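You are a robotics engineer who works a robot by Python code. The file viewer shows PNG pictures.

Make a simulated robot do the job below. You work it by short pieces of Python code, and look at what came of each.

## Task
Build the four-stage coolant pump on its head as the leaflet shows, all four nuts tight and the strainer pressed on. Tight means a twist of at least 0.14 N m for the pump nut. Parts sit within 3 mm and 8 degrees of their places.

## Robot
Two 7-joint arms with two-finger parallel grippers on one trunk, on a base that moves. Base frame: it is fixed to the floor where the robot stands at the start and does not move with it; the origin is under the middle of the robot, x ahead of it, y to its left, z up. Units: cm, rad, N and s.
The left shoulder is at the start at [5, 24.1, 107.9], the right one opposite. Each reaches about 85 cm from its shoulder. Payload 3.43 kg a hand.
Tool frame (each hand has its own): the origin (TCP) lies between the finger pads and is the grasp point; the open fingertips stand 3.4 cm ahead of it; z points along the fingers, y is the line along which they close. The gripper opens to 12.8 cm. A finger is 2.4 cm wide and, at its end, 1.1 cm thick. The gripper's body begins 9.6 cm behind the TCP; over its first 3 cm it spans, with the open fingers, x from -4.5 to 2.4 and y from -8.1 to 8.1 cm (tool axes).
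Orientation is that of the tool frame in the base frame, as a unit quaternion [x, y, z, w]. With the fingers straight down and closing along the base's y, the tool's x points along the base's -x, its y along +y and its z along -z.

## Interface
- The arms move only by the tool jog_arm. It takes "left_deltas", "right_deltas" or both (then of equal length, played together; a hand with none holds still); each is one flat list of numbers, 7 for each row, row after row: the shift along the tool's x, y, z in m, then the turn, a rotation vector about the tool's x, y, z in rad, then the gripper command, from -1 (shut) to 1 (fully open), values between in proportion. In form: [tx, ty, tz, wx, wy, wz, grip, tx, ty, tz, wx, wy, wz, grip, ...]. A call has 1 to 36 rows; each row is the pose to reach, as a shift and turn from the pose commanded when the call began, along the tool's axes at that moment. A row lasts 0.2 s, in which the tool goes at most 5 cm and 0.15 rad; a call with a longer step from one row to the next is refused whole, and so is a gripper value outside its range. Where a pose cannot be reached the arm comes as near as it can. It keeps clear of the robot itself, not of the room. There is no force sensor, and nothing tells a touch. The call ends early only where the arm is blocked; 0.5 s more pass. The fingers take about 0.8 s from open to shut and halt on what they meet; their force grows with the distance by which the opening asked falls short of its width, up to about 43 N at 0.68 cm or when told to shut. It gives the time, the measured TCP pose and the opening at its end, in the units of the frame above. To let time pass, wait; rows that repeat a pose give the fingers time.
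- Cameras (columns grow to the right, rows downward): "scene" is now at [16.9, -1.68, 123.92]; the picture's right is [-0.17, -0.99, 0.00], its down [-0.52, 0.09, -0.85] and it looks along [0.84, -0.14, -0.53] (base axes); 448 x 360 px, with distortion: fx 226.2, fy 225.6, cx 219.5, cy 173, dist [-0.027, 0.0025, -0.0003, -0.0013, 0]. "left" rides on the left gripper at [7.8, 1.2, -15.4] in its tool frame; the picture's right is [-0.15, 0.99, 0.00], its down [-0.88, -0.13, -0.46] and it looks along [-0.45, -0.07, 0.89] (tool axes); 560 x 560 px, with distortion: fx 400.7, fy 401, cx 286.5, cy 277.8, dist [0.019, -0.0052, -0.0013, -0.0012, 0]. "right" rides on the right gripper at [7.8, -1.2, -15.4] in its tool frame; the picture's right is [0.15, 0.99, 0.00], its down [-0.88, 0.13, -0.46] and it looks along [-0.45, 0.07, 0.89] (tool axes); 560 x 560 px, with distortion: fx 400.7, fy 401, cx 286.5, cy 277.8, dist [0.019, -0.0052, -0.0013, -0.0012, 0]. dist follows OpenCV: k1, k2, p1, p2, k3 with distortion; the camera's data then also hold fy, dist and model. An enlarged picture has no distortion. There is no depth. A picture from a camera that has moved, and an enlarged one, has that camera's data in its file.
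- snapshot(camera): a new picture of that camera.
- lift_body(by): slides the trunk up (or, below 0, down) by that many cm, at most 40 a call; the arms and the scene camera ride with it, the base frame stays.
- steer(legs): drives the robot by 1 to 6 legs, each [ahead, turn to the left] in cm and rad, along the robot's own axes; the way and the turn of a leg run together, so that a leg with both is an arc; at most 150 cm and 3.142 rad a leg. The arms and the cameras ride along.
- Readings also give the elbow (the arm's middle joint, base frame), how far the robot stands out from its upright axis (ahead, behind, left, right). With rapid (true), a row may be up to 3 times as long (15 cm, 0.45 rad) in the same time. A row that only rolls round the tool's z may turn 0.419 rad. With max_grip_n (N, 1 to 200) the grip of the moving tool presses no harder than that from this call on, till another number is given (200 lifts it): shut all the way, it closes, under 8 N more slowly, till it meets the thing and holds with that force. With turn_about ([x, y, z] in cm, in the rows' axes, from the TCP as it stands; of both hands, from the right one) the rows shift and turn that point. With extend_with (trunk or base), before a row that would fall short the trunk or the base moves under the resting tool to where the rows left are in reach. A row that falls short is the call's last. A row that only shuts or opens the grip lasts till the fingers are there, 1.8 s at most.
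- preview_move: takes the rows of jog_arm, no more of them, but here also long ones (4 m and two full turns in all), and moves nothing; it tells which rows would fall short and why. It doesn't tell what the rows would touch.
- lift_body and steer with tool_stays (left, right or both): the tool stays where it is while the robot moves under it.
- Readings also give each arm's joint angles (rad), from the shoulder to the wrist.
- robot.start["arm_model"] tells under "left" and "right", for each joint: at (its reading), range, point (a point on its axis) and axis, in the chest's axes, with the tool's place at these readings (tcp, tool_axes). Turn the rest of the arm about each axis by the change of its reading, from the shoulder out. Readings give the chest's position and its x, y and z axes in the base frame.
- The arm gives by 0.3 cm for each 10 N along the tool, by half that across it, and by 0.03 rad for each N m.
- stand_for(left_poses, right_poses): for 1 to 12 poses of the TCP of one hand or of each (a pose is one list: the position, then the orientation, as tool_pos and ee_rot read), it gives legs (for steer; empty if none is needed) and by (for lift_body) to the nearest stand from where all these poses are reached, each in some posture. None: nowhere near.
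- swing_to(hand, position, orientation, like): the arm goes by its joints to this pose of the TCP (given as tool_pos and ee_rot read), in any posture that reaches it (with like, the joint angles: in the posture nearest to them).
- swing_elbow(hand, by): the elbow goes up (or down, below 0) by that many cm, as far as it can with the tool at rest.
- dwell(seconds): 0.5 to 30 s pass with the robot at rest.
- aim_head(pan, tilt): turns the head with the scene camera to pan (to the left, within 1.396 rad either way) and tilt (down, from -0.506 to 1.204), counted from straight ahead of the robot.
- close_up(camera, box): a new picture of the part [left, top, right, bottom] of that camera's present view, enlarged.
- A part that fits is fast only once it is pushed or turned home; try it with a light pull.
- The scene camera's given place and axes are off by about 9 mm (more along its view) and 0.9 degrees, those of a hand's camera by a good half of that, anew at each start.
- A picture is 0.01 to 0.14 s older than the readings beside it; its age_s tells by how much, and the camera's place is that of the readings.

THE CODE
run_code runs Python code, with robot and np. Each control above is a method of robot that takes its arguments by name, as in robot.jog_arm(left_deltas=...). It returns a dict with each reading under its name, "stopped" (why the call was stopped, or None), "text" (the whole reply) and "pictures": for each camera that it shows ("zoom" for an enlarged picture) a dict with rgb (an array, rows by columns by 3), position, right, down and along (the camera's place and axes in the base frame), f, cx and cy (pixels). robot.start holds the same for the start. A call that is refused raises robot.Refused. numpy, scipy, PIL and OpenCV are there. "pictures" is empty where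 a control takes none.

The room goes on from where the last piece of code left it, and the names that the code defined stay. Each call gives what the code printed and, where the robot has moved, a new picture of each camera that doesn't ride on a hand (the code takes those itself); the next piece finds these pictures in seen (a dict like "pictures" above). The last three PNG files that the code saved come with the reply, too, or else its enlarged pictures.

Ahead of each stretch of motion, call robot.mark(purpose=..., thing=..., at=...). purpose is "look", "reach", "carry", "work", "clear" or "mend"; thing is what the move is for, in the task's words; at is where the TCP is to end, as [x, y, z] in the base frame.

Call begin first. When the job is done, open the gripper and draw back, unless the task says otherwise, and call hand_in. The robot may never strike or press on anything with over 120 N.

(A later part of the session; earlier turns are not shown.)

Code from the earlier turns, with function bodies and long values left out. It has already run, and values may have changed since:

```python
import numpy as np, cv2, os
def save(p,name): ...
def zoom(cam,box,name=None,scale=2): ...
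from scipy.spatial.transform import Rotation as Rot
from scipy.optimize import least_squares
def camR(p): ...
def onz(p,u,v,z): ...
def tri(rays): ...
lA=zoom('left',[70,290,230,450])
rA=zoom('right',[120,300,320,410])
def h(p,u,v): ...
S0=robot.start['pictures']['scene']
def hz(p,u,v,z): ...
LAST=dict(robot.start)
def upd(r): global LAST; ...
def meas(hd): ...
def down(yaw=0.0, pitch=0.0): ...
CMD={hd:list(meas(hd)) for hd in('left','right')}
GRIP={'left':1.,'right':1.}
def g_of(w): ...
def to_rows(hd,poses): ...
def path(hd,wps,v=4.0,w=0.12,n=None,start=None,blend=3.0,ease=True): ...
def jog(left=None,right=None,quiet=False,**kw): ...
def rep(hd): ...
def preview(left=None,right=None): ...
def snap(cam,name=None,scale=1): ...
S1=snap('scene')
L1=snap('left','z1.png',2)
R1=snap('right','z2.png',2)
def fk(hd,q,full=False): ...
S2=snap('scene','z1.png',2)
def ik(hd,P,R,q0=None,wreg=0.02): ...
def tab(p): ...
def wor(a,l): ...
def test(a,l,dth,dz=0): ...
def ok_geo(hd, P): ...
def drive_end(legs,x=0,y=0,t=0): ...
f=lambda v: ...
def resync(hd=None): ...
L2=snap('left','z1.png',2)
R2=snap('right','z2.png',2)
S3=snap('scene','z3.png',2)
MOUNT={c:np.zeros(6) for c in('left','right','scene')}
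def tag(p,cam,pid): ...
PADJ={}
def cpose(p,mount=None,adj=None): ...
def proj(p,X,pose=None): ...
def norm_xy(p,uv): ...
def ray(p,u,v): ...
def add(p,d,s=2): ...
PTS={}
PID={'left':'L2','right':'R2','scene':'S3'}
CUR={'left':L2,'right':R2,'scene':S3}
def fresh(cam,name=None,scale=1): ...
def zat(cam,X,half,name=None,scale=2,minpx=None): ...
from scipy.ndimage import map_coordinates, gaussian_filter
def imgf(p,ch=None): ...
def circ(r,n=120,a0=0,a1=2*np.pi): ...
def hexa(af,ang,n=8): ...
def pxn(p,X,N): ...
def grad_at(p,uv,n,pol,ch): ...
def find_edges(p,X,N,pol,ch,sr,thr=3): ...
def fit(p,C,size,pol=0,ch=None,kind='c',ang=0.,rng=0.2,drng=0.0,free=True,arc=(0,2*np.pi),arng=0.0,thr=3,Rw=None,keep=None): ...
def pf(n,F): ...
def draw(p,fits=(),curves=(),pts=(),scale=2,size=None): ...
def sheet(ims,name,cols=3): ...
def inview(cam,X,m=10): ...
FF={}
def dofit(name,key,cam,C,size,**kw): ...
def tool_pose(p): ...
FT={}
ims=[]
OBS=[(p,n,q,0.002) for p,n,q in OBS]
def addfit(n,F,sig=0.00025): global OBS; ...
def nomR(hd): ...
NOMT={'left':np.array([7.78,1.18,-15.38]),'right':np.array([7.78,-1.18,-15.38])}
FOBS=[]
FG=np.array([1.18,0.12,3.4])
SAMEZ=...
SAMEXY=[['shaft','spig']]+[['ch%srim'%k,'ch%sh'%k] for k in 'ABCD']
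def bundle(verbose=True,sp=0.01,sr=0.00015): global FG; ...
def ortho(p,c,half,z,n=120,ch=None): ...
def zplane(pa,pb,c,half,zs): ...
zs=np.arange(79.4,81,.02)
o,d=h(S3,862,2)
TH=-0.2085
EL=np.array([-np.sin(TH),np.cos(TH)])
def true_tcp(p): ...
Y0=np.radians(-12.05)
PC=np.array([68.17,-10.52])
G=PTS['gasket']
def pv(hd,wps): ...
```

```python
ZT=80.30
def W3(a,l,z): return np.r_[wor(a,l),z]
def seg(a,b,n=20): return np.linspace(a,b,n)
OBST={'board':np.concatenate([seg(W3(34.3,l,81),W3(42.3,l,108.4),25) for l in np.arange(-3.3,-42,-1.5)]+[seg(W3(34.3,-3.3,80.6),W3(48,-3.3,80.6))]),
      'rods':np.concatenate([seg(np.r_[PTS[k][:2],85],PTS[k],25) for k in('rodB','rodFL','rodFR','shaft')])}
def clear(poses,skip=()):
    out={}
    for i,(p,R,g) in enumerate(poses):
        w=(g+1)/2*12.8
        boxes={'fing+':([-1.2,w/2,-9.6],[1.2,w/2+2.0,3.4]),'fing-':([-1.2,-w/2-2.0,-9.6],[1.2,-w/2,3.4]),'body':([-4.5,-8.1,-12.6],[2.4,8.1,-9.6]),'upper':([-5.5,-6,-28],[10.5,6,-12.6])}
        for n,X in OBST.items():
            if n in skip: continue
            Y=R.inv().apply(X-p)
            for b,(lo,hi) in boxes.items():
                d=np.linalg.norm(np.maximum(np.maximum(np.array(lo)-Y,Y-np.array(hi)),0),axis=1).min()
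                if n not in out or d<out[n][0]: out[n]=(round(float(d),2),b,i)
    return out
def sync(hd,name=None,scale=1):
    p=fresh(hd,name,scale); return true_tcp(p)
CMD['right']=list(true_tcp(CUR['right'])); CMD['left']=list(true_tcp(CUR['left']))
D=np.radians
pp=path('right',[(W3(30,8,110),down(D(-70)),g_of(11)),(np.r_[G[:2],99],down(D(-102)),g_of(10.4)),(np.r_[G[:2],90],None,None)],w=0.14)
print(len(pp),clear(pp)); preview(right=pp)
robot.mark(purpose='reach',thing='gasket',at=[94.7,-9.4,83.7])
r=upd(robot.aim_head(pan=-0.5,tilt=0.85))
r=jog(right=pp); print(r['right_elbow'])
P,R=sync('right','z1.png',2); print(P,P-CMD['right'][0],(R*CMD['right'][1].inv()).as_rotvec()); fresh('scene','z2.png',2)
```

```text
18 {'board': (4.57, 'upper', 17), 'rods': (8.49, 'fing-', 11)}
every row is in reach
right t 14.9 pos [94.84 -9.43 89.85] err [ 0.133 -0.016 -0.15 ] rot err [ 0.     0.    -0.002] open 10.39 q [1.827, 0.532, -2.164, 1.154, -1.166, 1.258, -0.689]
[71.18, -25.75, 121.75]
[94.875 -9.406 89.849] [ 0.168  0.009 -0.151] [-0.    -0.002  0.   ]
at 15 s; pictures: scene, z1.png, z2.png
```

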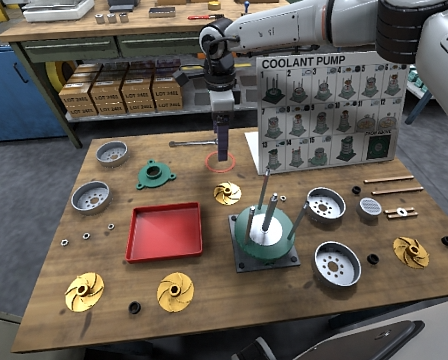

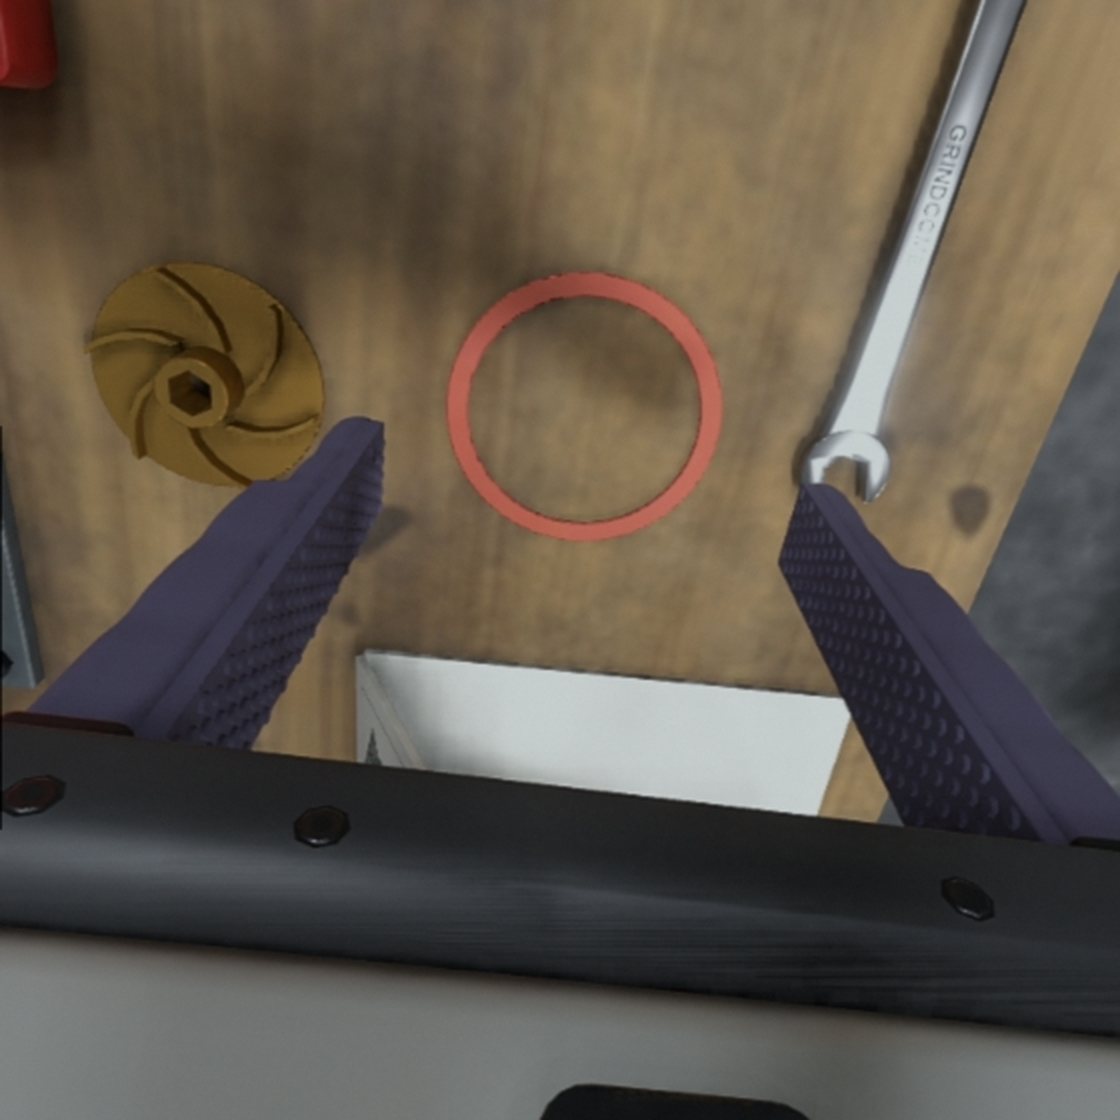

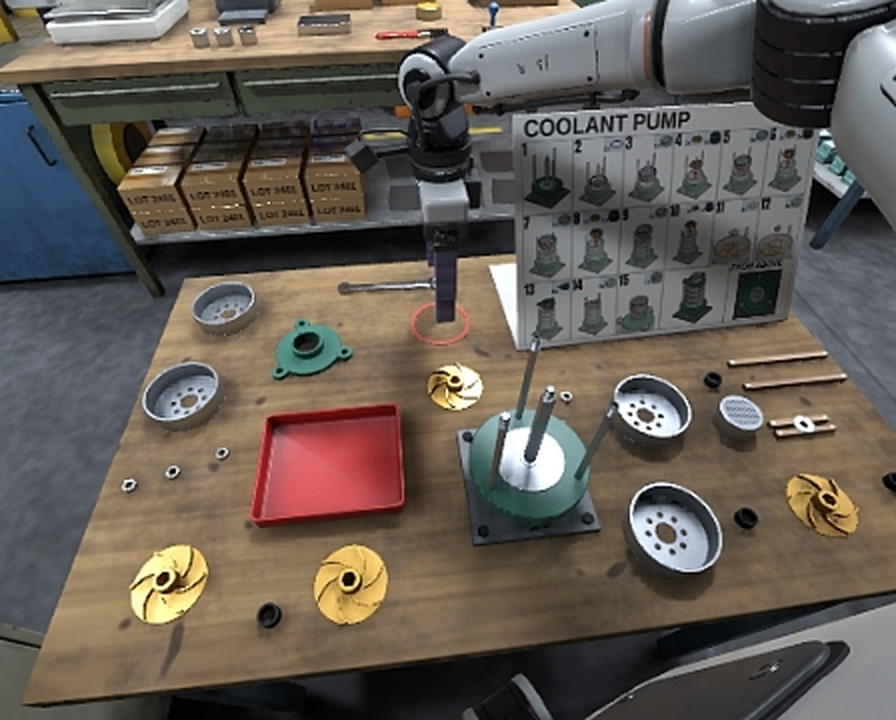

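```python
CMD['right']=list(true_tcp(CUR['right']))
HEXA={'impA':D(33.6),'impB':D(52.1),'impC':D(48.1),'nut1':D(5.8),'nut2':D(2.3),'nut3':D(57.7),'nut4':D(1.6)}
def obs(n,cam,addit=True,rng=0.25,quiet=False):
    X=PTS[n]
    if n=='gasket': z=zat(cam,X,5); F=fit(z,np.r_[X[:2],ZT+.15],4.52,pol=-1,ch='red',rng=rng)
    elif n.endswith('rim'): z=zat(cam,X,5.2); F=fit(z,X,4.47,pol=-1,rng=rng)
    elif n.startswith('ch'): z=zat(cam,X,2); F=fit(z,X,1.13,pol=1,rng=rng)
    elif n.startswith('imp'): z=zat(cam,X,1.5); F=fit(z,X,1.25,kind='h',pol=1,rng=rng,ang=HEXA.get(n,0),arng=0 if n in HEXA else .52)
    elif n.startswith('nut'): z=zat(cam,X,1.5); F=fit(z,X,1.26,kind='h',pol=-1,rng=rng,ang=HEXA[n])
    elif n.startswith('rod') or n=='shaft': z=zat(cam,X,1); F=fit(z,X,.299,pol=-1,rng=rng)
    elif n=='spig': z=zat(cam,X,4.3); F=fit(z,X,3.68,pol=-1,rng=rng)
    if not quiet: pf(n,F)
    if addit and F['n']>=.75: addfit(n,F,0.0006 if n=='gasket' else 0.00025)
    return F
PTS['chCrim']=np.r_[PTS['chCh'][:2],83.08]; PTS['chBrim']=np.r_[PTS['chBh'][:2],83.08]
Fg=obs('gasket','right',rng=.5); Fi=obs('impC','right',rng=.5)
Fs={n:obs(n,'scene',rng=.4) for n in['impA','impB','impC','impD','nut1','nut2','nut3','nut4','chArim','chBrim','chCrim','chDrim','chCh','chDh','rodFL','rodFR','rodB','shaft','spig']}
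P,R=true_tcp(CUR['right']); ims=[]
for s in(-1,1):
    FT['right',s]=zat('right',P+R.apply([0,s*5.2,3.0]),1.0); ims.append(draw(FT['right',s],pts=[P+R.apply([x,s*(5.2+FG[1]),FG[2]]) for x in(-FG[0],FG[0])],scale=1))
ims.append(draw(Fg['p'],[Fg],scale=1)); sheet(ims,'z1.png')
zoom('scene',[165,5,325,165],'z2.png')
```

```text
gasket    R11 [94.786 -9.175 80.45 ] size 4.477 ang 0.0 n 1.0 rms 0.24
impC      R11 [83.002 -7.292 81.933] size 1.259 ang 48.2 n 1.0 rms 0.10
impA      S12 [69.098 27.337 81.934] size 1.259 ang 33.7 n 1.0 rms 0.10
impB      S12 [63.54  10.172 81.933] size 1.252 ang 52.1 n 1.0 rms 0.09
impC      S12 [82.842 -7.498 81.933] size 1.249 ang 48.5 n 1.0 rms 0.10
impD      S12 [ 54.629 -40.53   81.933] size 1.256 ang 10.1 n 1.0 rms 0.06
nut1      S12 [81.217 32.165 80.942] size 1.252 ang 5.8 n 1.0 rms 0.12
nut2      S12 [81.397 27.489 80.941] size 1.254 ang 2.4 n 1.0 rms 0.10
nut3      S12 [82.152 21.958 80.941] size 1.261 ang 57.9 n 1.0 rms 0.07
nut4      S12 [ 76.554 -20.546  80.913] size 1.268 ang 1.7 n 1.0 rms 0.31
chArim    S12 [91.537 26.073 83.081] size 4.473 ang 0.0 n 0.98 rms 0.32
chBrim    S12 [106.689  20.718  83.08 ] size 4.483 ang 0.0 n 0.94 rms 0.40
chCrim    S12 [ 57.712 -22.158  83.08 ] size 4.453 ang 0.0 n 1.0 rms 0.18
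chDrim    S12 [ 70.906 -28.73   83.081] size 4.463 ang 0.0 n 0.96 rms 0.24
chCh      S12 [ 57.712 -22.157  80.587] size 1.129 ang 0.0 n 1.0 rms 0.14
chDh      S12 [ 70.917 -28.73   80.587] size 1.126 ang 0.0 n 0.86 rms 0.12
rodFL     S12 [66.558 -5.579 98.626] size 0.301 ang 0.0 n 1.0 rms 0.12
rodFR     S12 [ 64.679 -14.355  98.626] size 0.295 ang 0.0 n 0.52 rms 0.28
rodB      S12 [ 72.884 -11.941  98.626] size 0.278 ang 0.0 n 0.41 rms 0.40
shaft     S12 [ 68.165 -10.517  97.975] size 0.298 ang 0.0 n 0.92 rms 0.27
spig      S12 [ 68.177 -10.504  85.493] size 3.676 ang 0.0 n 0.71 rms 0.47
at 15 s; pictures: z1.png, z2.png
```

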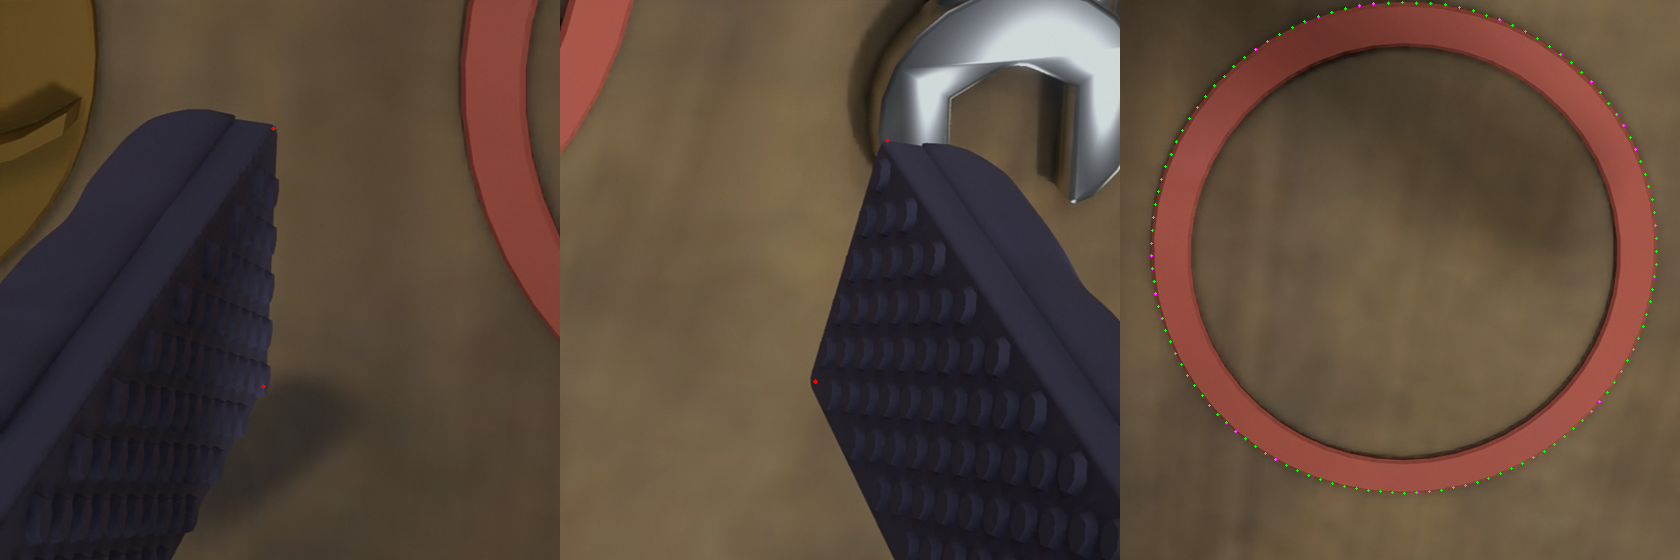

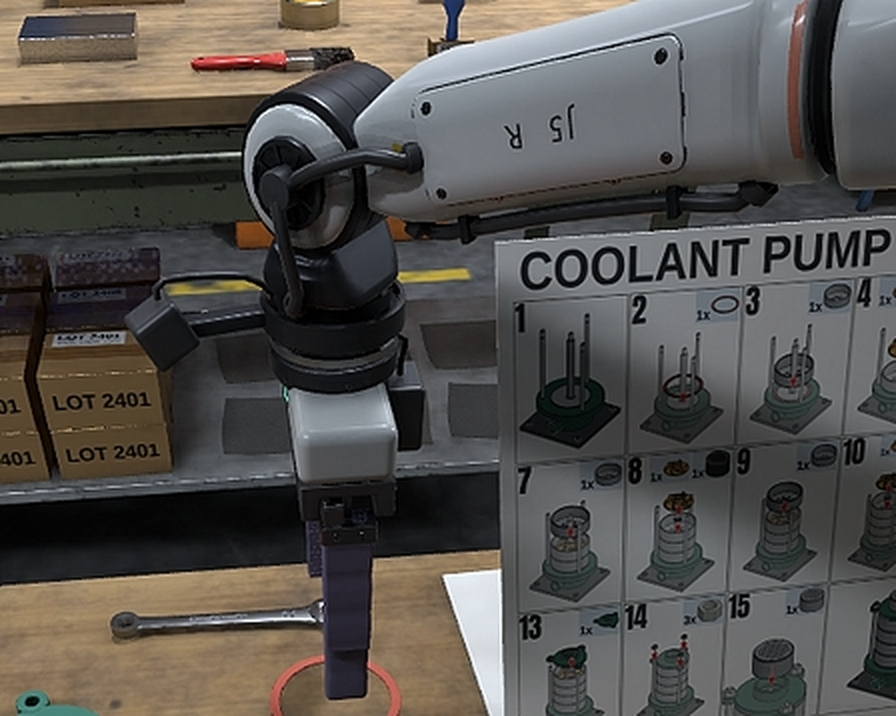

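```python
for (cam,s),uvs in {('right',-1):[(275,124),(268,385)],('right',1):[(324,140),(251,380)]}.items():
    for sx,uv in zip((1,-1),uvs): FOBS.append((cam,sx,s,10.39,norm_xy(FT[cam,s],uv)[0]))
HEXA['impD']=D(10.1)
bundle()
zb=tag(zoom('scene',[165,5,325,165]),'scene',PID['scene'])
bc,e=tri([h(zb,497,242),ray(S1,236.5,89.5),h(R2,335,757)][:2]); print('corner',bc,e,tab(bc))
o,d=h(zb,497,242); t=(-3.4-tab(o)[1])/(d[:2]@EL); print('by plane',o+d*t)
def arm_pts(hd,q=None):
    P,RT,pts,axs=fk(hd,LAST[hd+'_joint angles'] if q is None else q,True); A=np.array(LAST['chest axes']).T; return pts@A.T+LAST['chest position']
def to_chest(P,R):
    A=np.array(LAST['chest axes']).T; return A.T@(np.array(P)-LAST['chest position']),Rot.from_matrix(A.T)*R
e,q=ik('right',*to_chest([94.7,-9.3,83.7],down(D(-102))),q0=np.array(LAST['right_joint angles'])); A=arm_pts('right',q); print(e,q,A[[3,5]])
S=seg(A[4],A[5],30); print('forearm axis to board',np.linalg.norm(S[:,None]-OBST['board'][None],axis=2).min())
sheet([np.zeros((8,8,3),np.uint8)],'z1.png')
```

```text
rms 0.7472491360339688 fine 0.5204592295990723 finger 0.9314810190876189 [1.174 0.117 3.274] maxadj [0.019 0.051 0.009 0.205 0.126 0.111]
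out R1 slvB [1.797 3.263]
left [-0.034 -0.084  0.136  0.342 -5.887 -3.934] sd [0.023 0.04  0.068 0.743 0.807 0.688]
right [-0.312  0.002 -0.489 -1.399 -3.675 -3.654] sd [0.016 0.038 0.063 0.605 0.49  0.582]
scene [-1.056 -1.094  1.344 -2.003 -4.653  4.324] sd [0.031 0.043 0.056 0.501 0.506 0.476]
boltBL [74.87 -6.09 81.24]; boltFL [63.97 -3.8  81.24]; boltFR [ 61.65 -14.84  81.24]; cBL [118.45  27.95  79.93]; cFL [62.71 39.71 79.87]; chAh [91.56 26.17 80.47]; chArim [91.56 26.17 82.96]; chBh [106.74  20.84  80.47]; chBrim [106.74  20.84  82.96]; chCh [ 57.79 -22.16  80.47]; chCrim [ 57.79 -22.16  82.96]; chDh [ 71.02 -28.71  80.47]; chDrim [ 71.02 -28.71  82.96]; ear0 [93.02  5.26 80.98]; ear1 [92.34 14.38 80.98]; ear2 [100.6   10.36  80.98]; gasket [94.78 -9.3  80.31]; impA [69.12 27.42 81.79]; impB [63.58 10.22 81.79]; impC [82.94 -7.43 81.78]; impD [ 54.74 -40.58  81.78]; nut1 [81.24 32.26 80.81]; nut2 [81.42 27.57 80.81]; nut3 [82.18 22.05 80.81]; nut4 [ 76.67 -20.52  80.77]; r1a [ 74.28 -45.05  80.91]; r2a [ 70.42 -44.29  80.83]; rodB [ 73.32 -11.55  98.51]; rodFL [66.62 -5.53 98.51]; rodFR [ 64.75 -14.34  98.51]; shaft [ 68.24 -10.48  97.86]; slvA [63.04 18.1  81.2 ]; slvB [ 56.32 -31.14  81.2 ]; slvC [ 72.61 -40.35  81.2 ]; spig [ 68.26 -10.48  85.35]; washer [ 63.66 -46.64  80.84]
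corner [100.77  -20.767 106.696] [0.09, 0.09] [49.718 -3.084]
by plane [102.043 -21.359 106.067]
2.2712354088998044e-06 [ 1.713  0.508 -2.184  1.119 -1.195  1.151 -0.689] [[ 71.875 -25.113 118.844]
 [ 94.697  -9.303 107.301]]
forearm axis to board 7.426605940103001
at 15 s; pictures: z1.png
```

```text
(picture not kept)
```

```python
bundle(verbose=False,sp=0.06,sr=0.0005)
for k,v in PADJ.items(): print(k,v*[1,1,1,1e3,1e3,1e3])
for n in['gasket','shaft','rodB','impC','chCh','nut1']: print(n,PTS[n])
print(Fg['p']['position'],CUR['right']['position'],camR(CUR['right'])-camR(Fg['p']),CUR['right']['age_s'],Fg['p']['age_s'])
p2=snap('right'); print(p2['position'],p2['right'],p2['along'],CUR['right']['right'],CUR['right']['along'])
```

```text
rms 0.5097737782935521 fine 0.2995791048430869 finger 0.921567262944534 [1.175 0.121 3.386] maxadj [0.076 0.154 0.117 0.38  0.251 0.307]
left [ 0.006 -0.127  0.259  0.943 -7.832 -4.758] sd [0.029 0.035 0.1   1.292 1.187 0.907]
right [-0.339 -0.048 -0.419 -1.319 -2.489 -3.253] sd [0.023 0.028 0.106 0.922 0.958 0.837]
scene [-1.013 -0.954  1.423 -2.027 -5.242  4.524] sd [0.066 0.068 0.097 0.75  0.815 0.761]
L1 [-0.013 -0.083  0.025 -0.38   0.026 -0.106]
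L2 [-0.025  0.154 -0.     0.246  0.047  0.286]
R0 [ 0.016 -0.058  0.015 -0.173 -0.096 -0.139]
R1 [ 0.036  0.115  0.048  0.223 -0.211  0.248]
R2 [ 0.007 -0.04  -0.117 -0.031  0.251 -0.307]
S0 [-0.044 -0.005 -0.001 -0.1    0.133 -0.041]
S1 [-0.019  0.007 -0.011  0.023  0.127 -0.008]
S2 [-0.02   0.003 -0.006  0.307 -0.032 -0.188]
S3 [ 0.076  0.016 -0.01  -0.113 -0.177  0.167]
R11 [-0.023 -0.021  0.021 -0.045  0.049 -0.005]
S12 [ 0.022 -0.003 -0.003 -0.019 -0.051 -0.011]
gasket [94.765 -9.324 80.148]
shaft [ 68.22  -10.502  97.692]
rodB [ 73.299 -11.576  98.34 ]
impC [82.902 -7.444 81.643]
chCh [ 57.763 -22.159  80.321]
nut1 [81.215 32.267 80.652]
[ 95.31  -1.55 105.23] [ 95.31  -1.55 105.23] [[0. 0. 0.]
 [0. 0. 0.]
 [0. 0. 0.]] 0.05 0.05
[ 95.31  -1.55 105.23] [ 0.998 -0.063  0.002] [-0.027 -0.456 -0.889] [ 0.998 -0.063  0.002] [-0.027 -0.456 -0.889]
at 15 s; pictures: none, as the robot has not moved
```

```python
RD={'L1':(L1,[39.58,19.2,120.38]),'L1a':(lA,[39.6,19.19,120.37]),'R0':(rA,[28.88,-9.61,113.7]),'R1':(R1,[33.87,-26.98,112.13]),'L2':(L2,[68.44,32.22,128.43]),'R2':(R2,[71.04,-14.25,120.04]),'R11':(CUR['right'],[94.84,-9.43,89.85])}
for k,(p,t) in RD.items():
    P,R=true_tcp(p); print(k,'read-cam',np.array(t)-P,'adj',PADJ[p['pid']][:3],'rot',(R*down(0).inv()).as_rotvec()*1e3)
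for p in (S0,S1,S2,S3,CUR['scene']): print(p['pid'],p['position'],p['right'].round(4).tolist(),p['along'].round(4).tolist())
pl=fresh('left'); print(true_tcp(pl)[0],meas('left')[0],LAST['chest position'])
```

```text
L1 read-cam [-0.069  0.02   0.036] adj [-0.013 -0.083  0.025] rot [ 0.745 -0.569 -0.131]
L1a read-cam [-0.062  0.018  0.04 ] adj [-0.013 -0.083  0.025] rot [ 0.799 -0.101 -0.008]
R0 read-cam [ 0.149 -0.118 -0.007] adj [ 0.016 -0.058  0.015] rot [-0.294  1.668  2.903]
R1 read-cam [0.155 0.16  0.03 ] adj [0.036 0.115 0.048] rot [1.404 0.237 1.132]
L2 read-cam [0.01  0.164 0.043] adj [-0.025  0.154 -0.   ] rot [ -2.268   0.56  179.988]
R2 read-cam [ 0.067 -0.035 -0.157] adj [ 0.007 -0.04  -0.117] rot [ -0.65    1.506 183.126]
R11 read-cam [-0.035 -0.024  0.001] adj [-0.023 -0.021  0.021] rot [    1.441    -1.168 -1779.765]
S0 [ 16.9   -1.68 123.92] [-0.168, -0.9858, 0.0] [0.8361, -0.1425, -0.5298]
S1 [ 16.89  -1.67 124.04] [-0.168, -0.9858, 0.0001] [0.8362, -0.1425, -0.5296]
S2 [ 13.48  -0.   118.99] [0.0003, -1.0, 0.0] [0.4078, 0.0001, -0.913]
S3 [ 46.07   8.65 126.85] [0.1807, -0.9835, 0.0] [0.4011, 0.0737, -0.9131]
S12 [ 47.93   4.79 129.31] [-0.3116, -0.9502, 0.0] [0.6264, -0.2054, -0.7519]
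[ 68.421  32.065 128.387] [ 68.44  32.23 128.43] [32.84, 6.12, 116.01]
at 15 s; pictures: none, as the robot has not moved
```

```python
DIFF={p['pid']:np.array(t)-true_tcp(p)[0] for k,(p,t) in RD.items() if k!='L1a'}
WMIX=1.0
def base_pos(p):
    if p['cam']=='scene': return np.array(p['position'],float)
    d=DIFF.get(p['pid'])
    if d is None: d=DIFF[p['pid']]=np.array(p['read'][p['cam']+'_tool_pos'])-(np.array(p['position'])-camR(p)@nomR(p['cam']).T@NOMT[p['cam']])
    return np.array(p['position'],float)+WMIX*d
def cpose(p,mount=None,adj=None):
    m=(MOUNT if mount is None else mount)[p['cam']]; R=p.get('_R')
    if R is None: R=p['_R']=camR(p)
    o=base_pos(p)+R@m[:3]; R=R@Rot.from_rotvec(m[3:]).as_matrix()
    a=(PADJ if adj is None else adj).get(p['pid'])
    if a is not None: o=o+a[:3]; R=Rot.from_rotvec(a[3:]).as_matrix()@R
    return o,R
def bundle(verbose=True,sp=0.04,sr=0.0007):
    global FG
    names=sorted({o[1] for o in OBS}); names=[n for n in names if len({o[0]['pid'] for o in OBS if o[1]==n})>1]
    pids=sorted({o[0]['pid'] for o in OBS}); cams=['left','right','scene']; X0=[]
    for n in names:
        rs=[]
        for p,m,q,_ in OBS:
            if m==n: o,R=cpose(p); d=R@np.r_[q,1]; rs.append((o,d/np.linalg.norm(d)))
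        X0.append(PTS[n] if n in PTS else tri(rs)[0])
    ob=[o for o in OBS if o[1] in names]; pi=np.array([pids.index(o[0]['pid']) for o in ob]); ni=np.array([names.index(o[1]) for o in ob]); Q=np.array([o[2] for o in ob]); SG=np.array([o[3] for o in ob])
    rp={o[0]['pid']:o[0] for o in OBS}; rp=[rp[k] for k in pids]; O0=np.array([base_pos(p) for p in rp],float); R0=np.array([camR(p) for p in rp]); ci=np.array([cams.index(p['cam']) for p in rp]); NP=len(pids); NR={c:nomR(c) for c in cams[:2]}
    def f(x):
        M=x[:18].reshape(3,6); g=x[18:21]; A=x[21:21+6*NP].reshape(-1,6); X=x[21+6*NP:].reshape(-1,3); MR=Rot.from_rotvec(M[:,3:]).as_matrix()
        Oo=O0+np.einsum('nij,nj->ni',R0,M[ci,:3])+A[:,:3]; RR=Rot.from_rotvec(A[:,3:]).as_matrix()@R0@MR[ci]
        Y=np.einsum('ni,nij->nj',X[ni]-Oo[pi],RR[pi]); res=[((Y[:,:2]/Y[:,2:]-Q)/SG[:,None]).ravel()]
        for cam,sx,s,op,q in FOBS:
            k=cams.index(cam); R=NR[cam]; Y=(np.array([sx*g[0],s*(op/2+g[1]),g[2]])-NOMT[cam]-R@M[k,:3])@(R@MR[k]); res.append((Y[:2]/Y[2]-q)/0.001)
        res.append((g-[1.2,.1,3.4])/[.1,.1,.04])
        res.append((M/np.array([[.35]*3+[.006]*3]*2+[[.8]*3+[.011]*3])).ravel()); res.append((A/np.array([sp]*3+[sr]*3)).ravel())
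        for G in SAMEZ:
            z=np.array([X[names.index(n),2] for n in G if n in names]); res.append((z-z.mean())/.005 if len(z) else z)
        for G in SAMEXY:
            if all(n in names for n in G): res.append((X[names.index(G[0]),:2]-X[names.index(G[1]),:2])/.01)
        return np.concatenate(res)
    x0=np.r_[np.concatenate([MOUNT[c] for c in cams]),FG,np.ravel([PADJ.get(k,np.zeros(6)) for k in pids]),np.ravel(X0)]
    r=least_squares(f,x0,loss='soft_l1',f_scale=1.5,x_scale='jac',max_nfev=60); x=r.x
    MOUNT.update({c:x[6*i:6*i+6] for i,c in enumerate(cams)}); FG=x[18:21]; A=x[21:21+6*NP].reshape(-1,6); PADJ.update(dict(zip(pids,A))); PTS.update(dict(zip(names,x[21+6*NP:].reshape(-1,3))))
    e=r.fun[:2*len(ob)].reshape(-1,2); print('cost %.1f'%r.cost,'fine %.2f'%np.sqrt((e[SG<.001]**2).mean()),'finger %.2f'%np.sqrt((r.fun[2*len(ob):2*len(ob)+2*len(FOBS)]**2).mean()),FG,'maxadj',np.abs(A).max(0)*[1,1,1,1e3,1e3,1e3],'shaft',PTS['shaft'])
    for o,ee in zip(ob,e):
        if np.linalg.norm(ee)>3.5 and o[3]<.001: print('out',o[0]['pid'],o[1],ee)
    if verbose:
        sd=np.sqrt(np.diag(np.linalg.pinv(r.jac.T@r.jac)))
        for i,c in enumerate(cams): print(c,MOUNT[c]*[1,1,1,1e3,1e3,1e3],'sd',sd[6*i:6*i+6]*[1,1,1,1e3,1e3,1e3])
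    if verbose>1: print('; '.join('%s %s'%(n,np.round(PTS[n],2)) for n in names))
for WMIX in(0,.5,.75,1.0,1.25): print(WMIX,end=' '); bundle(0)
WMIX=1.0
for sr_ in (0.0002,0.002): print(sr_,end=' '); bundle(0,sr=sr_)
bundle(2)
```

```text
0 cost 61.9 fine 0.32 finger 0.90 [1.174 0.118 3.38 ] maxadj [0.055 0.101 0.088 1.029 0.62  0.683] shaft [ 68.227 -10.505  97.716]
0.5 cost 53.3 fine 0.30 finger 0.91 [1.176 0.129 3.384] maxadj [0.045 0.049 0.034 1.007 0.393 0.604] shaft [ 68.233 -10.499  97.735]
0.75 cost 50.7 fine 0.29 finger 0.91 [1.178 0.136 3.386] maxadj [0.04  0.034 0.016 0.964 0.408 0.549] shaft [ 68.233 -10.495  97.742]
1.0 cost 49.3 fine 0.29 finger 0.93 [1.179 0.143 3.388] maxadj [0.035 0.032 0.018 0.904 0.424 0.49 ] shaft [ 68.233 -10.49   97.749]
1.25 cost 49.3 fine 0.29 finger 0.94 [1.18  0.151 3.391] maxadj [0.03  0.029 0.026 0.833 0.438 0.429] shaft [ 68.233 -10.484  97.756]
0.0002 cost 52.7 fine 0.29 finger 0.96 [1.179 0.144 3.383] maxadj [0.053 0.076 0.032 0.092 0.068 0.083] shaft [ 68.232 -10.488  97.749]
0.002 cost 45.0 fine 0.29 finger 0.85 [1.178 0.14  3.393] maxadj [0.023 0.006 0.01  2.322 0.662 1.264] shaft [ 68.234 -10.491  97.746]
cost 49.3 fine 0.29 finger 0.93 [1.179 0.143 3.388] maxadj [0.035 0.032 0.018 0.904 0.424 0.49 ] shaft [ 68.233 -10.49   97.749]
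left [ 0.009 -0.129  0.202  0.699 -7.988 -4.853] sd [0.028 0.034 0.084 1.227 1.12  0.939]
right [-0.361 -0.035 -0.5   -0.86  -1.503 -3.299] sd [0.023 0.028 0.085 0.951 0.924 0.845]
scene [-1.009 -1.021  1.385 -2.31  -5.748  4.411] sd [0.051 0.053 0.077 0.757 0.762 0.776]
boltBL [74.82 -6.12 81.23]; boltFL [63.94 -3.8  81.23]; boltFR [ 61.61 -14.8   81.23]; cBL [118.4   27.99  79.86]; cFL [62.64 39.68 79.85]; chAh [91.52 26.2  80.4 ]; chArim [91.52 26.2  82.88]; chBh [106.71  20.88  80.4 ]; chBrim [106.71  20.88  82.88]; chCh [ 57.77 -22.13  80.4 ]; chCrim [ 57.77 -22.13  82.88]; chDh [ 70.99 -28.66  80.4 ]; chDrim [ 70.99 -28.66  82.88]; ear0 [92.99  5.29 80.88]; ear1 [92.32 14.41 80.88]; ear2 [100.58  10.39  80.88]; gasket [94.76 -9.29 80.22]; impA [69.08 27.44 81.72]; impB [63.55 10.23 81.72]; impC [82.9  -7.42 81.72]; impD [ 54.73 -40.52  81.72]; nut1 [81.21 32.3  80.73]; nut2 [81.39 27.6  80.73]; nut3 [82.15 22.08 80.72]; nut4 [ 76.63 -20.48  80.71]; r1a [ 74.24 -44.97  80.8 ]; r2a [ 70.39 -44.22  80.72]; rodB [ 73.31 -11.56  98.39]; rodFL [66.62 -5.55 98.39]; rodFR [ 64.75 -14.35  98.39]; shaft [ 68.23 -10.49  97.75]; slvA [62.98 18.1  81.14]; slvB [ 56.22 -31.03  81.14]; slvC [ 72.56 -40.26  81.14]; spig [ 68.24 -10.49  85.25]; washer [ 63.47 -46.37  80.93]
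at 15 s; pictures: none, as the robot has not moved
```

```python
ZT=80.08
OBST['rods']=np.concatenate([seg(np.r_[PTS[k][:2],85],PTS[k],25) for k in('rodB','rodFL','rodFR','shaft')])
PC=PTS['shaft'][:2].copy()
def tcp(hd):
    p=CUR[hd]; P=np.array(LAST[hd+'_tool_pos'],float); Rq=Rot.from_quat(LAST[hd+'_ee_rot'])
    if np.linalg.norm(np.array(p['read'][hd+'_tool_pos'])-P)<0.05:
        Rc=Rot.from_matrix(camR(p)@nomR(hd).T); d=(Rq.inv()*Rc).as_rotvec()
        if np.linalg.norm(d)<.01: Rq=Rq*Rot.from_rotvec(d*.5)
    return P,Rq
def rebase(hd): CMD[hd]=list(tcp(hd))
rebase('right'); G=PTS['gasket']
pp=path('right',[(np.r_[G[:2],84.2],down(D(-102)),None)],v=2.5); pp+=[(np.r_[G[:2],83.7],down(D(-102)),GRIP['right']),(np.r_[G[:2],83.42],down(D(-102)),GRIP['right'])]
print(clear(pp)); r=jog(right=pp)
fresh('right'); fresh('scene')
P,R=tcp('right')
ims=[draw(zat('right',P+R.apply([0,s*4.8,3.4]),1.5),scale=1) for s in(-1,1)]+[draw(zat('scene',np.r_[G[:2],81],5),scale=1)]
sheet(ims,'z1.png')
```

```text
{'board': (4.6, 'upper', 0), 'rods': (12.59, 'body', 3)}
right t 16.4 pos [94.68 -9.39 83.65] err [-0.075 -0.1    0.23 ] rot err [ 0.     0.    -0.002] open 10.39 q [1.705, 0.513, -2.173, 1.119, -1.206, 1.155, -0.686]
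at 16 s; pictures: scene, z1.png
```

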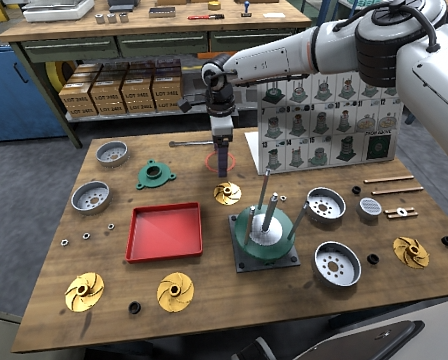

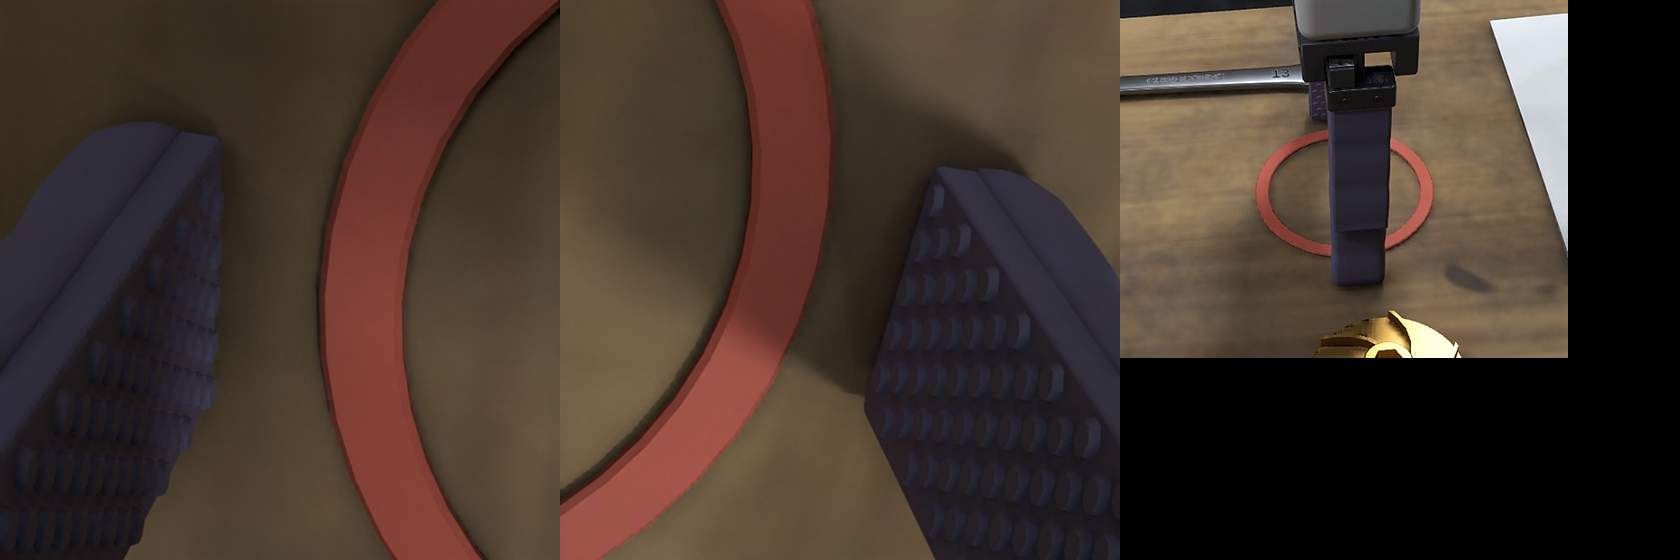

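```python
Fg2=obs('gasket','right',addit=False)
def hold(hd,g,n=1): return [(CMD[hd][0].copy(),CMD[hd][1],g)]*n
r=jog(right=hold('right',-1.),max_grip_n=12)
fresh('right'); P,R=tcp('right')
Fg3=obs('gasket','right',addit=False)
ims=[draw(zat('right',P+R.apply([0,s*4.6,3.4]),1.5),scale=1) for s in(-1,1)]
sheet(ims,'z1.png')
```

```text
gasket    R14 [94.746 -9.371 80.23 ] size 4.533 ang 0.0 n 1.0 rms 0.34
right t 21.9 pos [94.72 -9.43 83.65] err [-0.035 -0.14   0.23 ] rot err [ 0.002  0.001 -0.002] open 2.48 q [1.703, 0.513, -2.169, 1.114, -1.206, 1.157, -0.691]
gasket    R16 [95.238 -9.492 80.23 ] size 4.533 ang 0.0 n 0.71 rms 0.26
at 23 s; pictures: scene, z1.png
```

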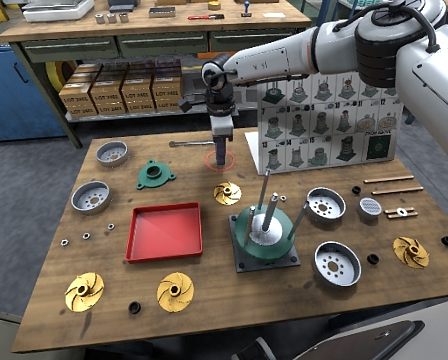

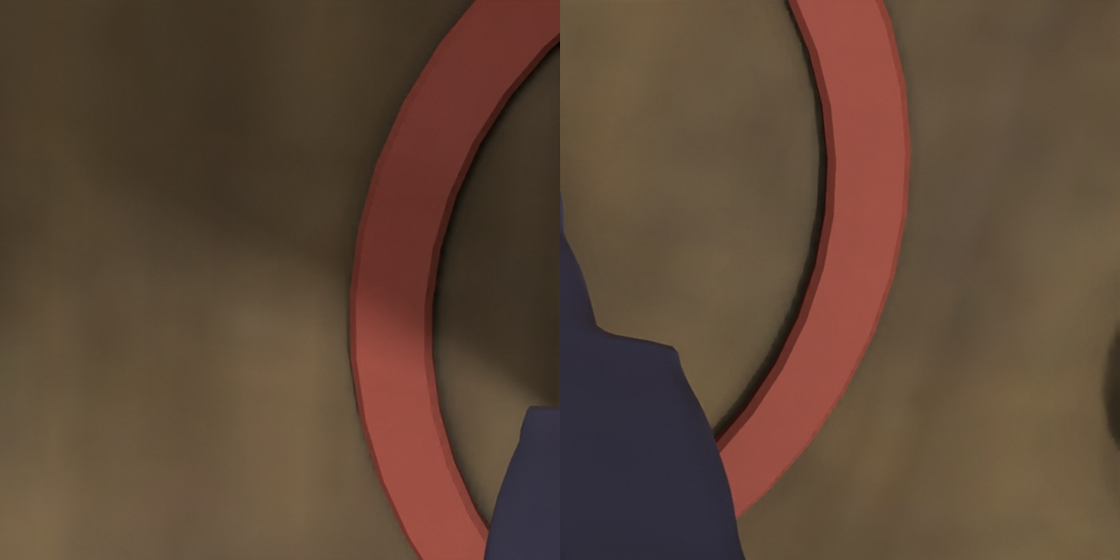

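```python
PTS['gasket']=Fg3['C'].copy(); OBS=[(o[0],'gasket0' if o[1]=='gasket' else o[1],o[2],o[3]) for o in OBS]
fresh('right'); fresh('scene')
Fg3=obs('gasket','right',addit=False); Fg4=obs('gasket','scene',addit=False)
P,R=tcp('right'); print(P,(R*down(D(-102)).inv()).as_rotvec(),Fg3['p']['position'],Fg2['p']['position'])
sheet([draw(Fg3['p'],[Fg3],scale=1),draw(zat('right',P+R.apply([0,0,3.4]),1.5),scale=1),draw(Fg4['p'],[Fg4],scale=1)],'z1.png')
```

```text
gasket    R17 [95.233 -9.488 80.23 ] size 4.530 ang 0.0 n 0.77 rms 0.28
gasket    S18 [95.254 -9.419 80.23 ] size 4.515 ang 0.0 n 0.89 rms 0.25
[94.72 -9.43 83.65] [ 0.002  0.001 -0.001] [95.08 -1.54 99.02] [95.03 -1.46 98.82]
at 23 s; pictures: z1.png
```

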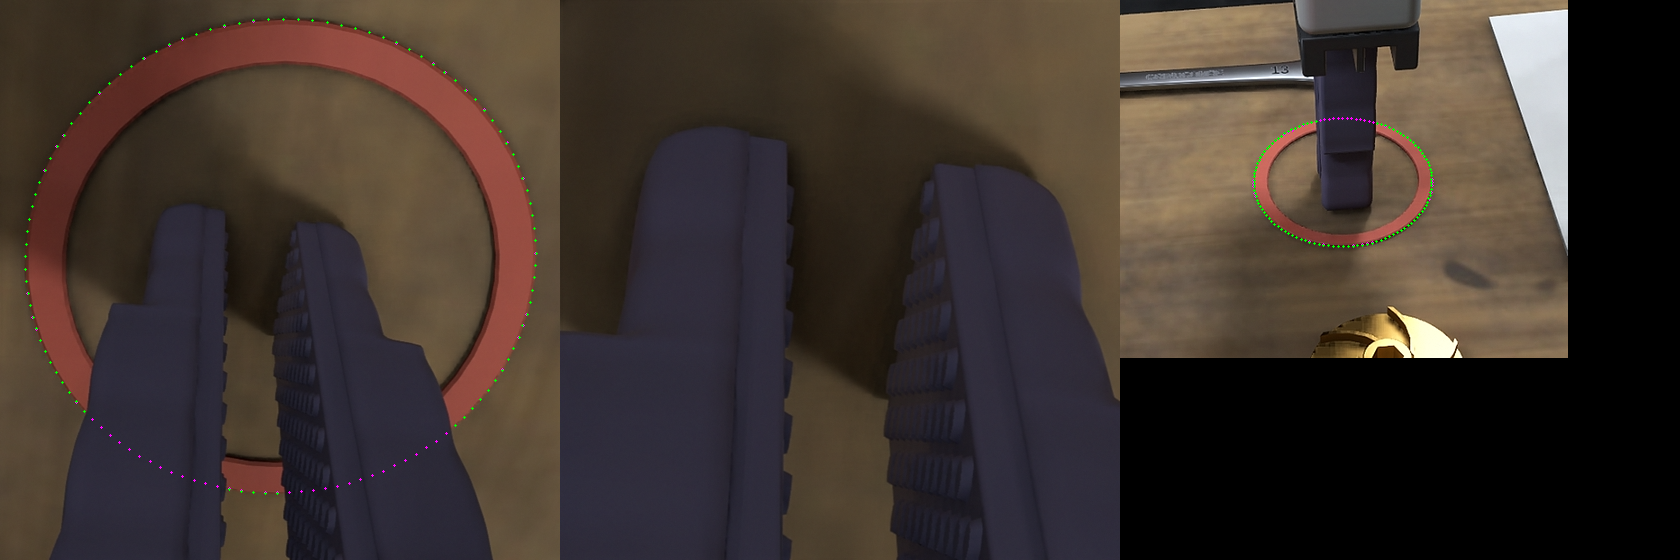

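```python
G=np.array([95.24,-9.47,ZT]); c0=CMD['right'][0].copy(); e0=meas('right')[0]-c0
robot.mark(purpose='mend',thing='gasket',at=[95.24,-9.47,83.4])
tgt=np.array([G[0]-e0[0],G[1]-e0[1],c0[2]+0.7]); R_=CMD['right'][1]
pp=[(c0+[0,0,.7],R_,g_of(1.0)),(c0+[0,0,.7],R_,g_of(1.0)),(tgt,R_,g_of(10.0)),(tgt,R_,g_of(10.0)),(tgt,R_,g_of(10.0)),(tgt,R_,g_of(10.0))]
r=jog(right=pp,max_grip_n=200); print(r['chest position'])
fresh('right'); fresh('scene'); P,R=tcp('right')
Fg3=obs('gasket','right',addit=False)
print(Fg3['p']['position'],(R*down(D(-102)).inv()).as_rotvec())
ims=[draw(zat('right',P+R.apply([0,s*4.8,3.4]),1.5),scale=1) for s in(-1,1)]
sheet(ims,'z1.png')
```

```text
right t 24.3 pos [95.25 -9.35 84.12] err [-0.025 -0.02   0.   ] rot err [-0.001  0.002 -0.002] open 10.01 q [1.705, 0.503, -2.159, 1.082, -1.197, 1.18, -0.71]
[32.85, 6.12, 116.01]
gasket    R19 [95.213 -9.293 80.23 ] size 4.485 ang 0.0 n 1.0 rms 0.24
[95.66 -1.57 99.47] [ 0.     0.002 -0.001]
at 24 s; pictures: scene, z1.png
```

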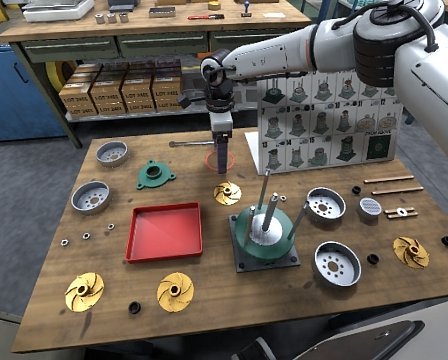

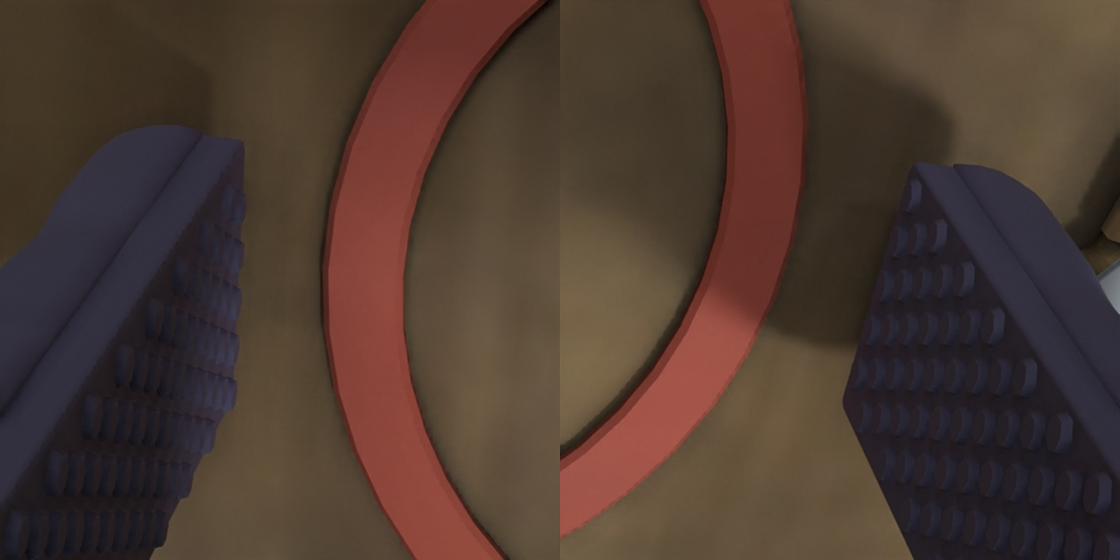

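```python
for F in (Fg,Fg2,Fg3):
    p=F['p']; C=fit(p,np.r_[F['C'][:2],80.25],4.5,pol=-1,ch='red',rng=.3,drng=.06)
    I=fit(p,C['C'],3.8,pol=1,ch='red',rng=.1,drng=.15)
    print(p['pid'],'cam z used',cpose(p)[0][2].round(3),'given',p['position'][2],'outer %.4f inner %.4f mean %.4f'%(C['size'],I['size'],(C['size']+I['size'])/2),C['C'],I['C'],C['n'],I['n'])
def orth_fit(pa,pb,c,half,z):
    A=ortho(pa,c,half,z,400).astype(np.float32); B=ortho(pb,c,half,z,400).astype(np.float32)
    A=gaussian_filter(A,1)-gaussian_filter(A,12); B=gaussian_filter(B,1)-gaussian_filter(B,12)
    cc,M=cv2.findTransformECC(A,B,np.eye(2,3,dtype=np.float32),cv2.MOTION_AFFINE,(3,200,1e-7),None,1); return cc,M
print(orth_fit(Fg['p'],Fg2['p'],np.array([94.76,-9.3]),2.5,80.08)); print(orth_fit(Fg['p'],Fg3['p'],np.array([95,-9.3]),2.3,80.08))
sheet([draw(Fg2['p'],scale=1),draw(Fg3['p'],scale=1)],'z1.png')
```

```text
R11 cam z used 105.665 given 105.23 outer 4.4999 inner 3.7824 mean 4.1412 [94.757 -9.281 80.25 ] [94.756 -9.267 80.25 ] 1.0 1.0
R14 cam z used 99.456 given 98.82 outer 4.5280 inner 3.8018 mean 4.1649 [94.746 -9.363 80.25 ] [94.745 -9.343 80.25 ] 1.0 1.0
R19 cam z used 99.945 given 99.47 outer 4.4805 inner 3.7620 mean 4.1213 [95.213 -9.285 80.25 ] [95.213 -9.268 80.25 ] 1.0 1.0
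(0.8685555881589102, array([[ 1.001,  0.003, -1.82 ],
       [-0.006,  1.005, -6.565]], dtype=float32))
(0.8278128475720969, array([[ 0.998,  0.   , -2.481],
       [ 0.004,  0.985, 11.318]], dtype=float32))
at 24 s; pictures: z1.png
```

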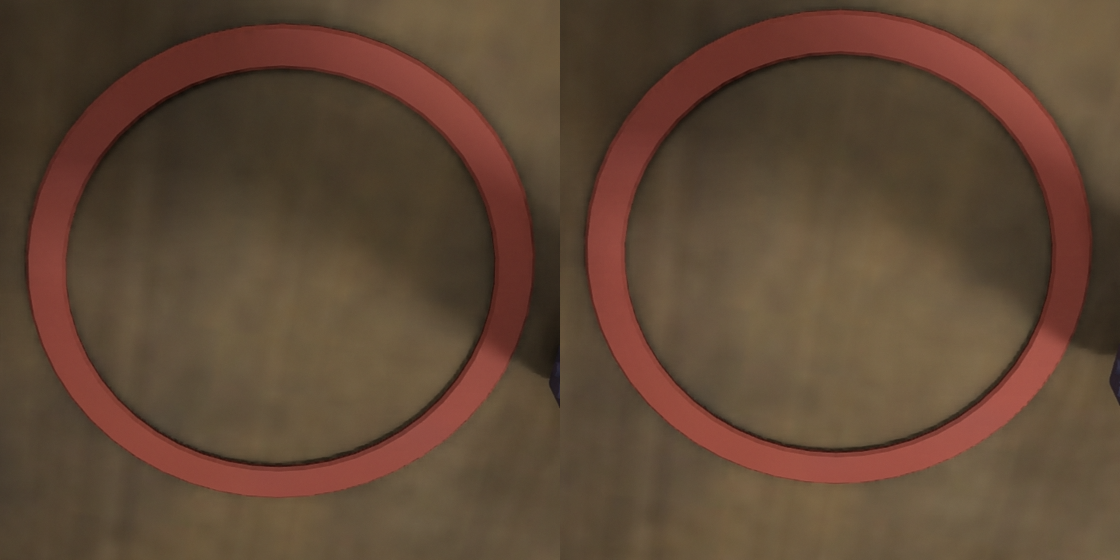

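```python
def gasket_rel(hd='right'):
    """gasket centre in the tool frame, from its known size"""
    p=zat(hd,PTS['gasket'],5.2); z=PTS['gasket'][2]
    C=fit(p,PTS['gasket'],4.5,pol=-1,ch='red',rng=.35,drng=.06); I=fit(p,C['C'],3.78,pol=1,ch='red',rng=.1,drng=.1)
    m=(C['size']+I['size'])/2; o,_=cpose(p); X=(C['C']+I['C'])/2; X=o+(X-o)*4.14/m
    P=np.array(p['read'][hd+'_tool_pos']); Rt=Rot.from_matrix(camR(p)@nomR(hd).T)
    return Rt.inv().apply(X-P),C,I
PTS['gasket']=np.array([95.21,-9.28,80.25])
rel,_,_=gasket_rel(); print('rel',rel)
c0,R_=CMD['right']; t=c0+R_.apply([rel[0],rel[1],0]); t[2]=83.17
r=jog(right=[(t+[0,0,.35],R_,GRIP['right']),(t,R_,GRIP['right'])]); fresh('right')
rel,C,I=gasket_rel(); print('rel',rel); P,R=tcp('right')
sheet([draw(zat('right',P+R.apply([0,s*4.8,3.4]),1.5),scale=1) for s in(-1,1)],'z1.png')
```

```text
rel [ 0.024 -0.034  3.961]
right t 25.1 pos [95.21 -9.36 83.41] err [-0.037 -0.06   0.24 ] rot err [ 0.     0.    -0.002] open 10.01 q [1.689, 0.501, -2.161, 1.08, -1.204, 1.164, -0.707]
rel [-0.012  0.07   3.129]
at 25 s; pictures: scene, z1.png
```

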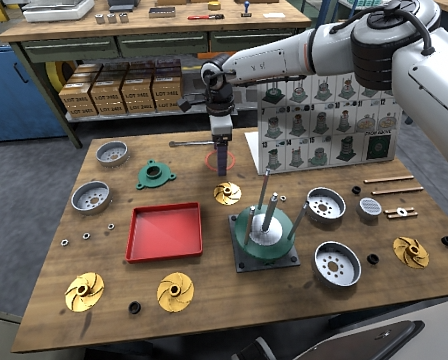

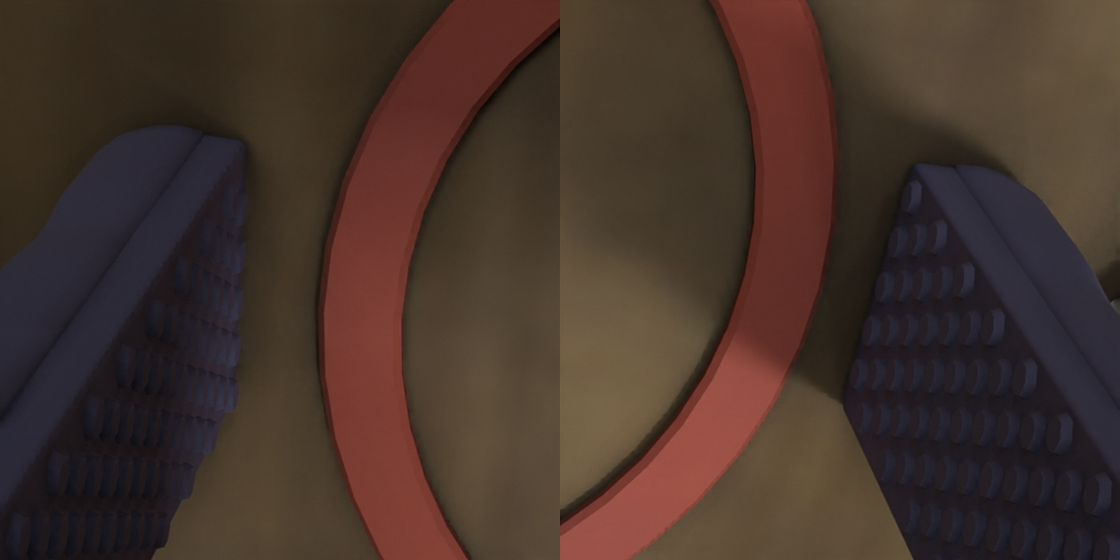

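```python
robot.mark(purpose='reach',thing='gasket',at=[95.2,-9.3,83.3])
r=jog(right=hold('right',g_of(8.78)),max_grip_n=12); fresh('right')
rel,C,I=gasket_rel(); print('rel',rel)
if abs(rel[0])<.3 and abs(rel[1])<.15:
    robot.mark(purpose='carry',thing='gasket',at=[68.2,-10.5,89.2])
    c0,R_=CMD['right']; r=jog(right=path('right',[(c0+[0,0,3],)],v=1.5)); fresh('right'); fresh('scene')
P,R=tcp('right')
sheet([draw(zat('right',P+R.apply([0,0,3.4]),5.6),scale=1),draw(zat('scene',P+R.apply([0,0,3.4]),5.6),scale=1)],'z1.png')
```

```text
right t 26.4 pos [95.21 -9.34 83.41] err [-0.037 -0.04   0.24 ] rot err [ 0.  0. -0.] open 8.95 q [1.689, 0.501, -2.159, 1.08, -1.204, 1.164, -0.707]
rel [-0.037 -0.031  3.122]
right t 27.5 pos [95.19 -9.32 86.32] err [-0.057 -0.02   0.15 ] rot err [ 0.  0. -0.] open 8.95 q [1.744, 0.518, -2.147, 1.11, -1.199, 1.211, -0.7]
at 28 s; pictures: scene, z1.png
```

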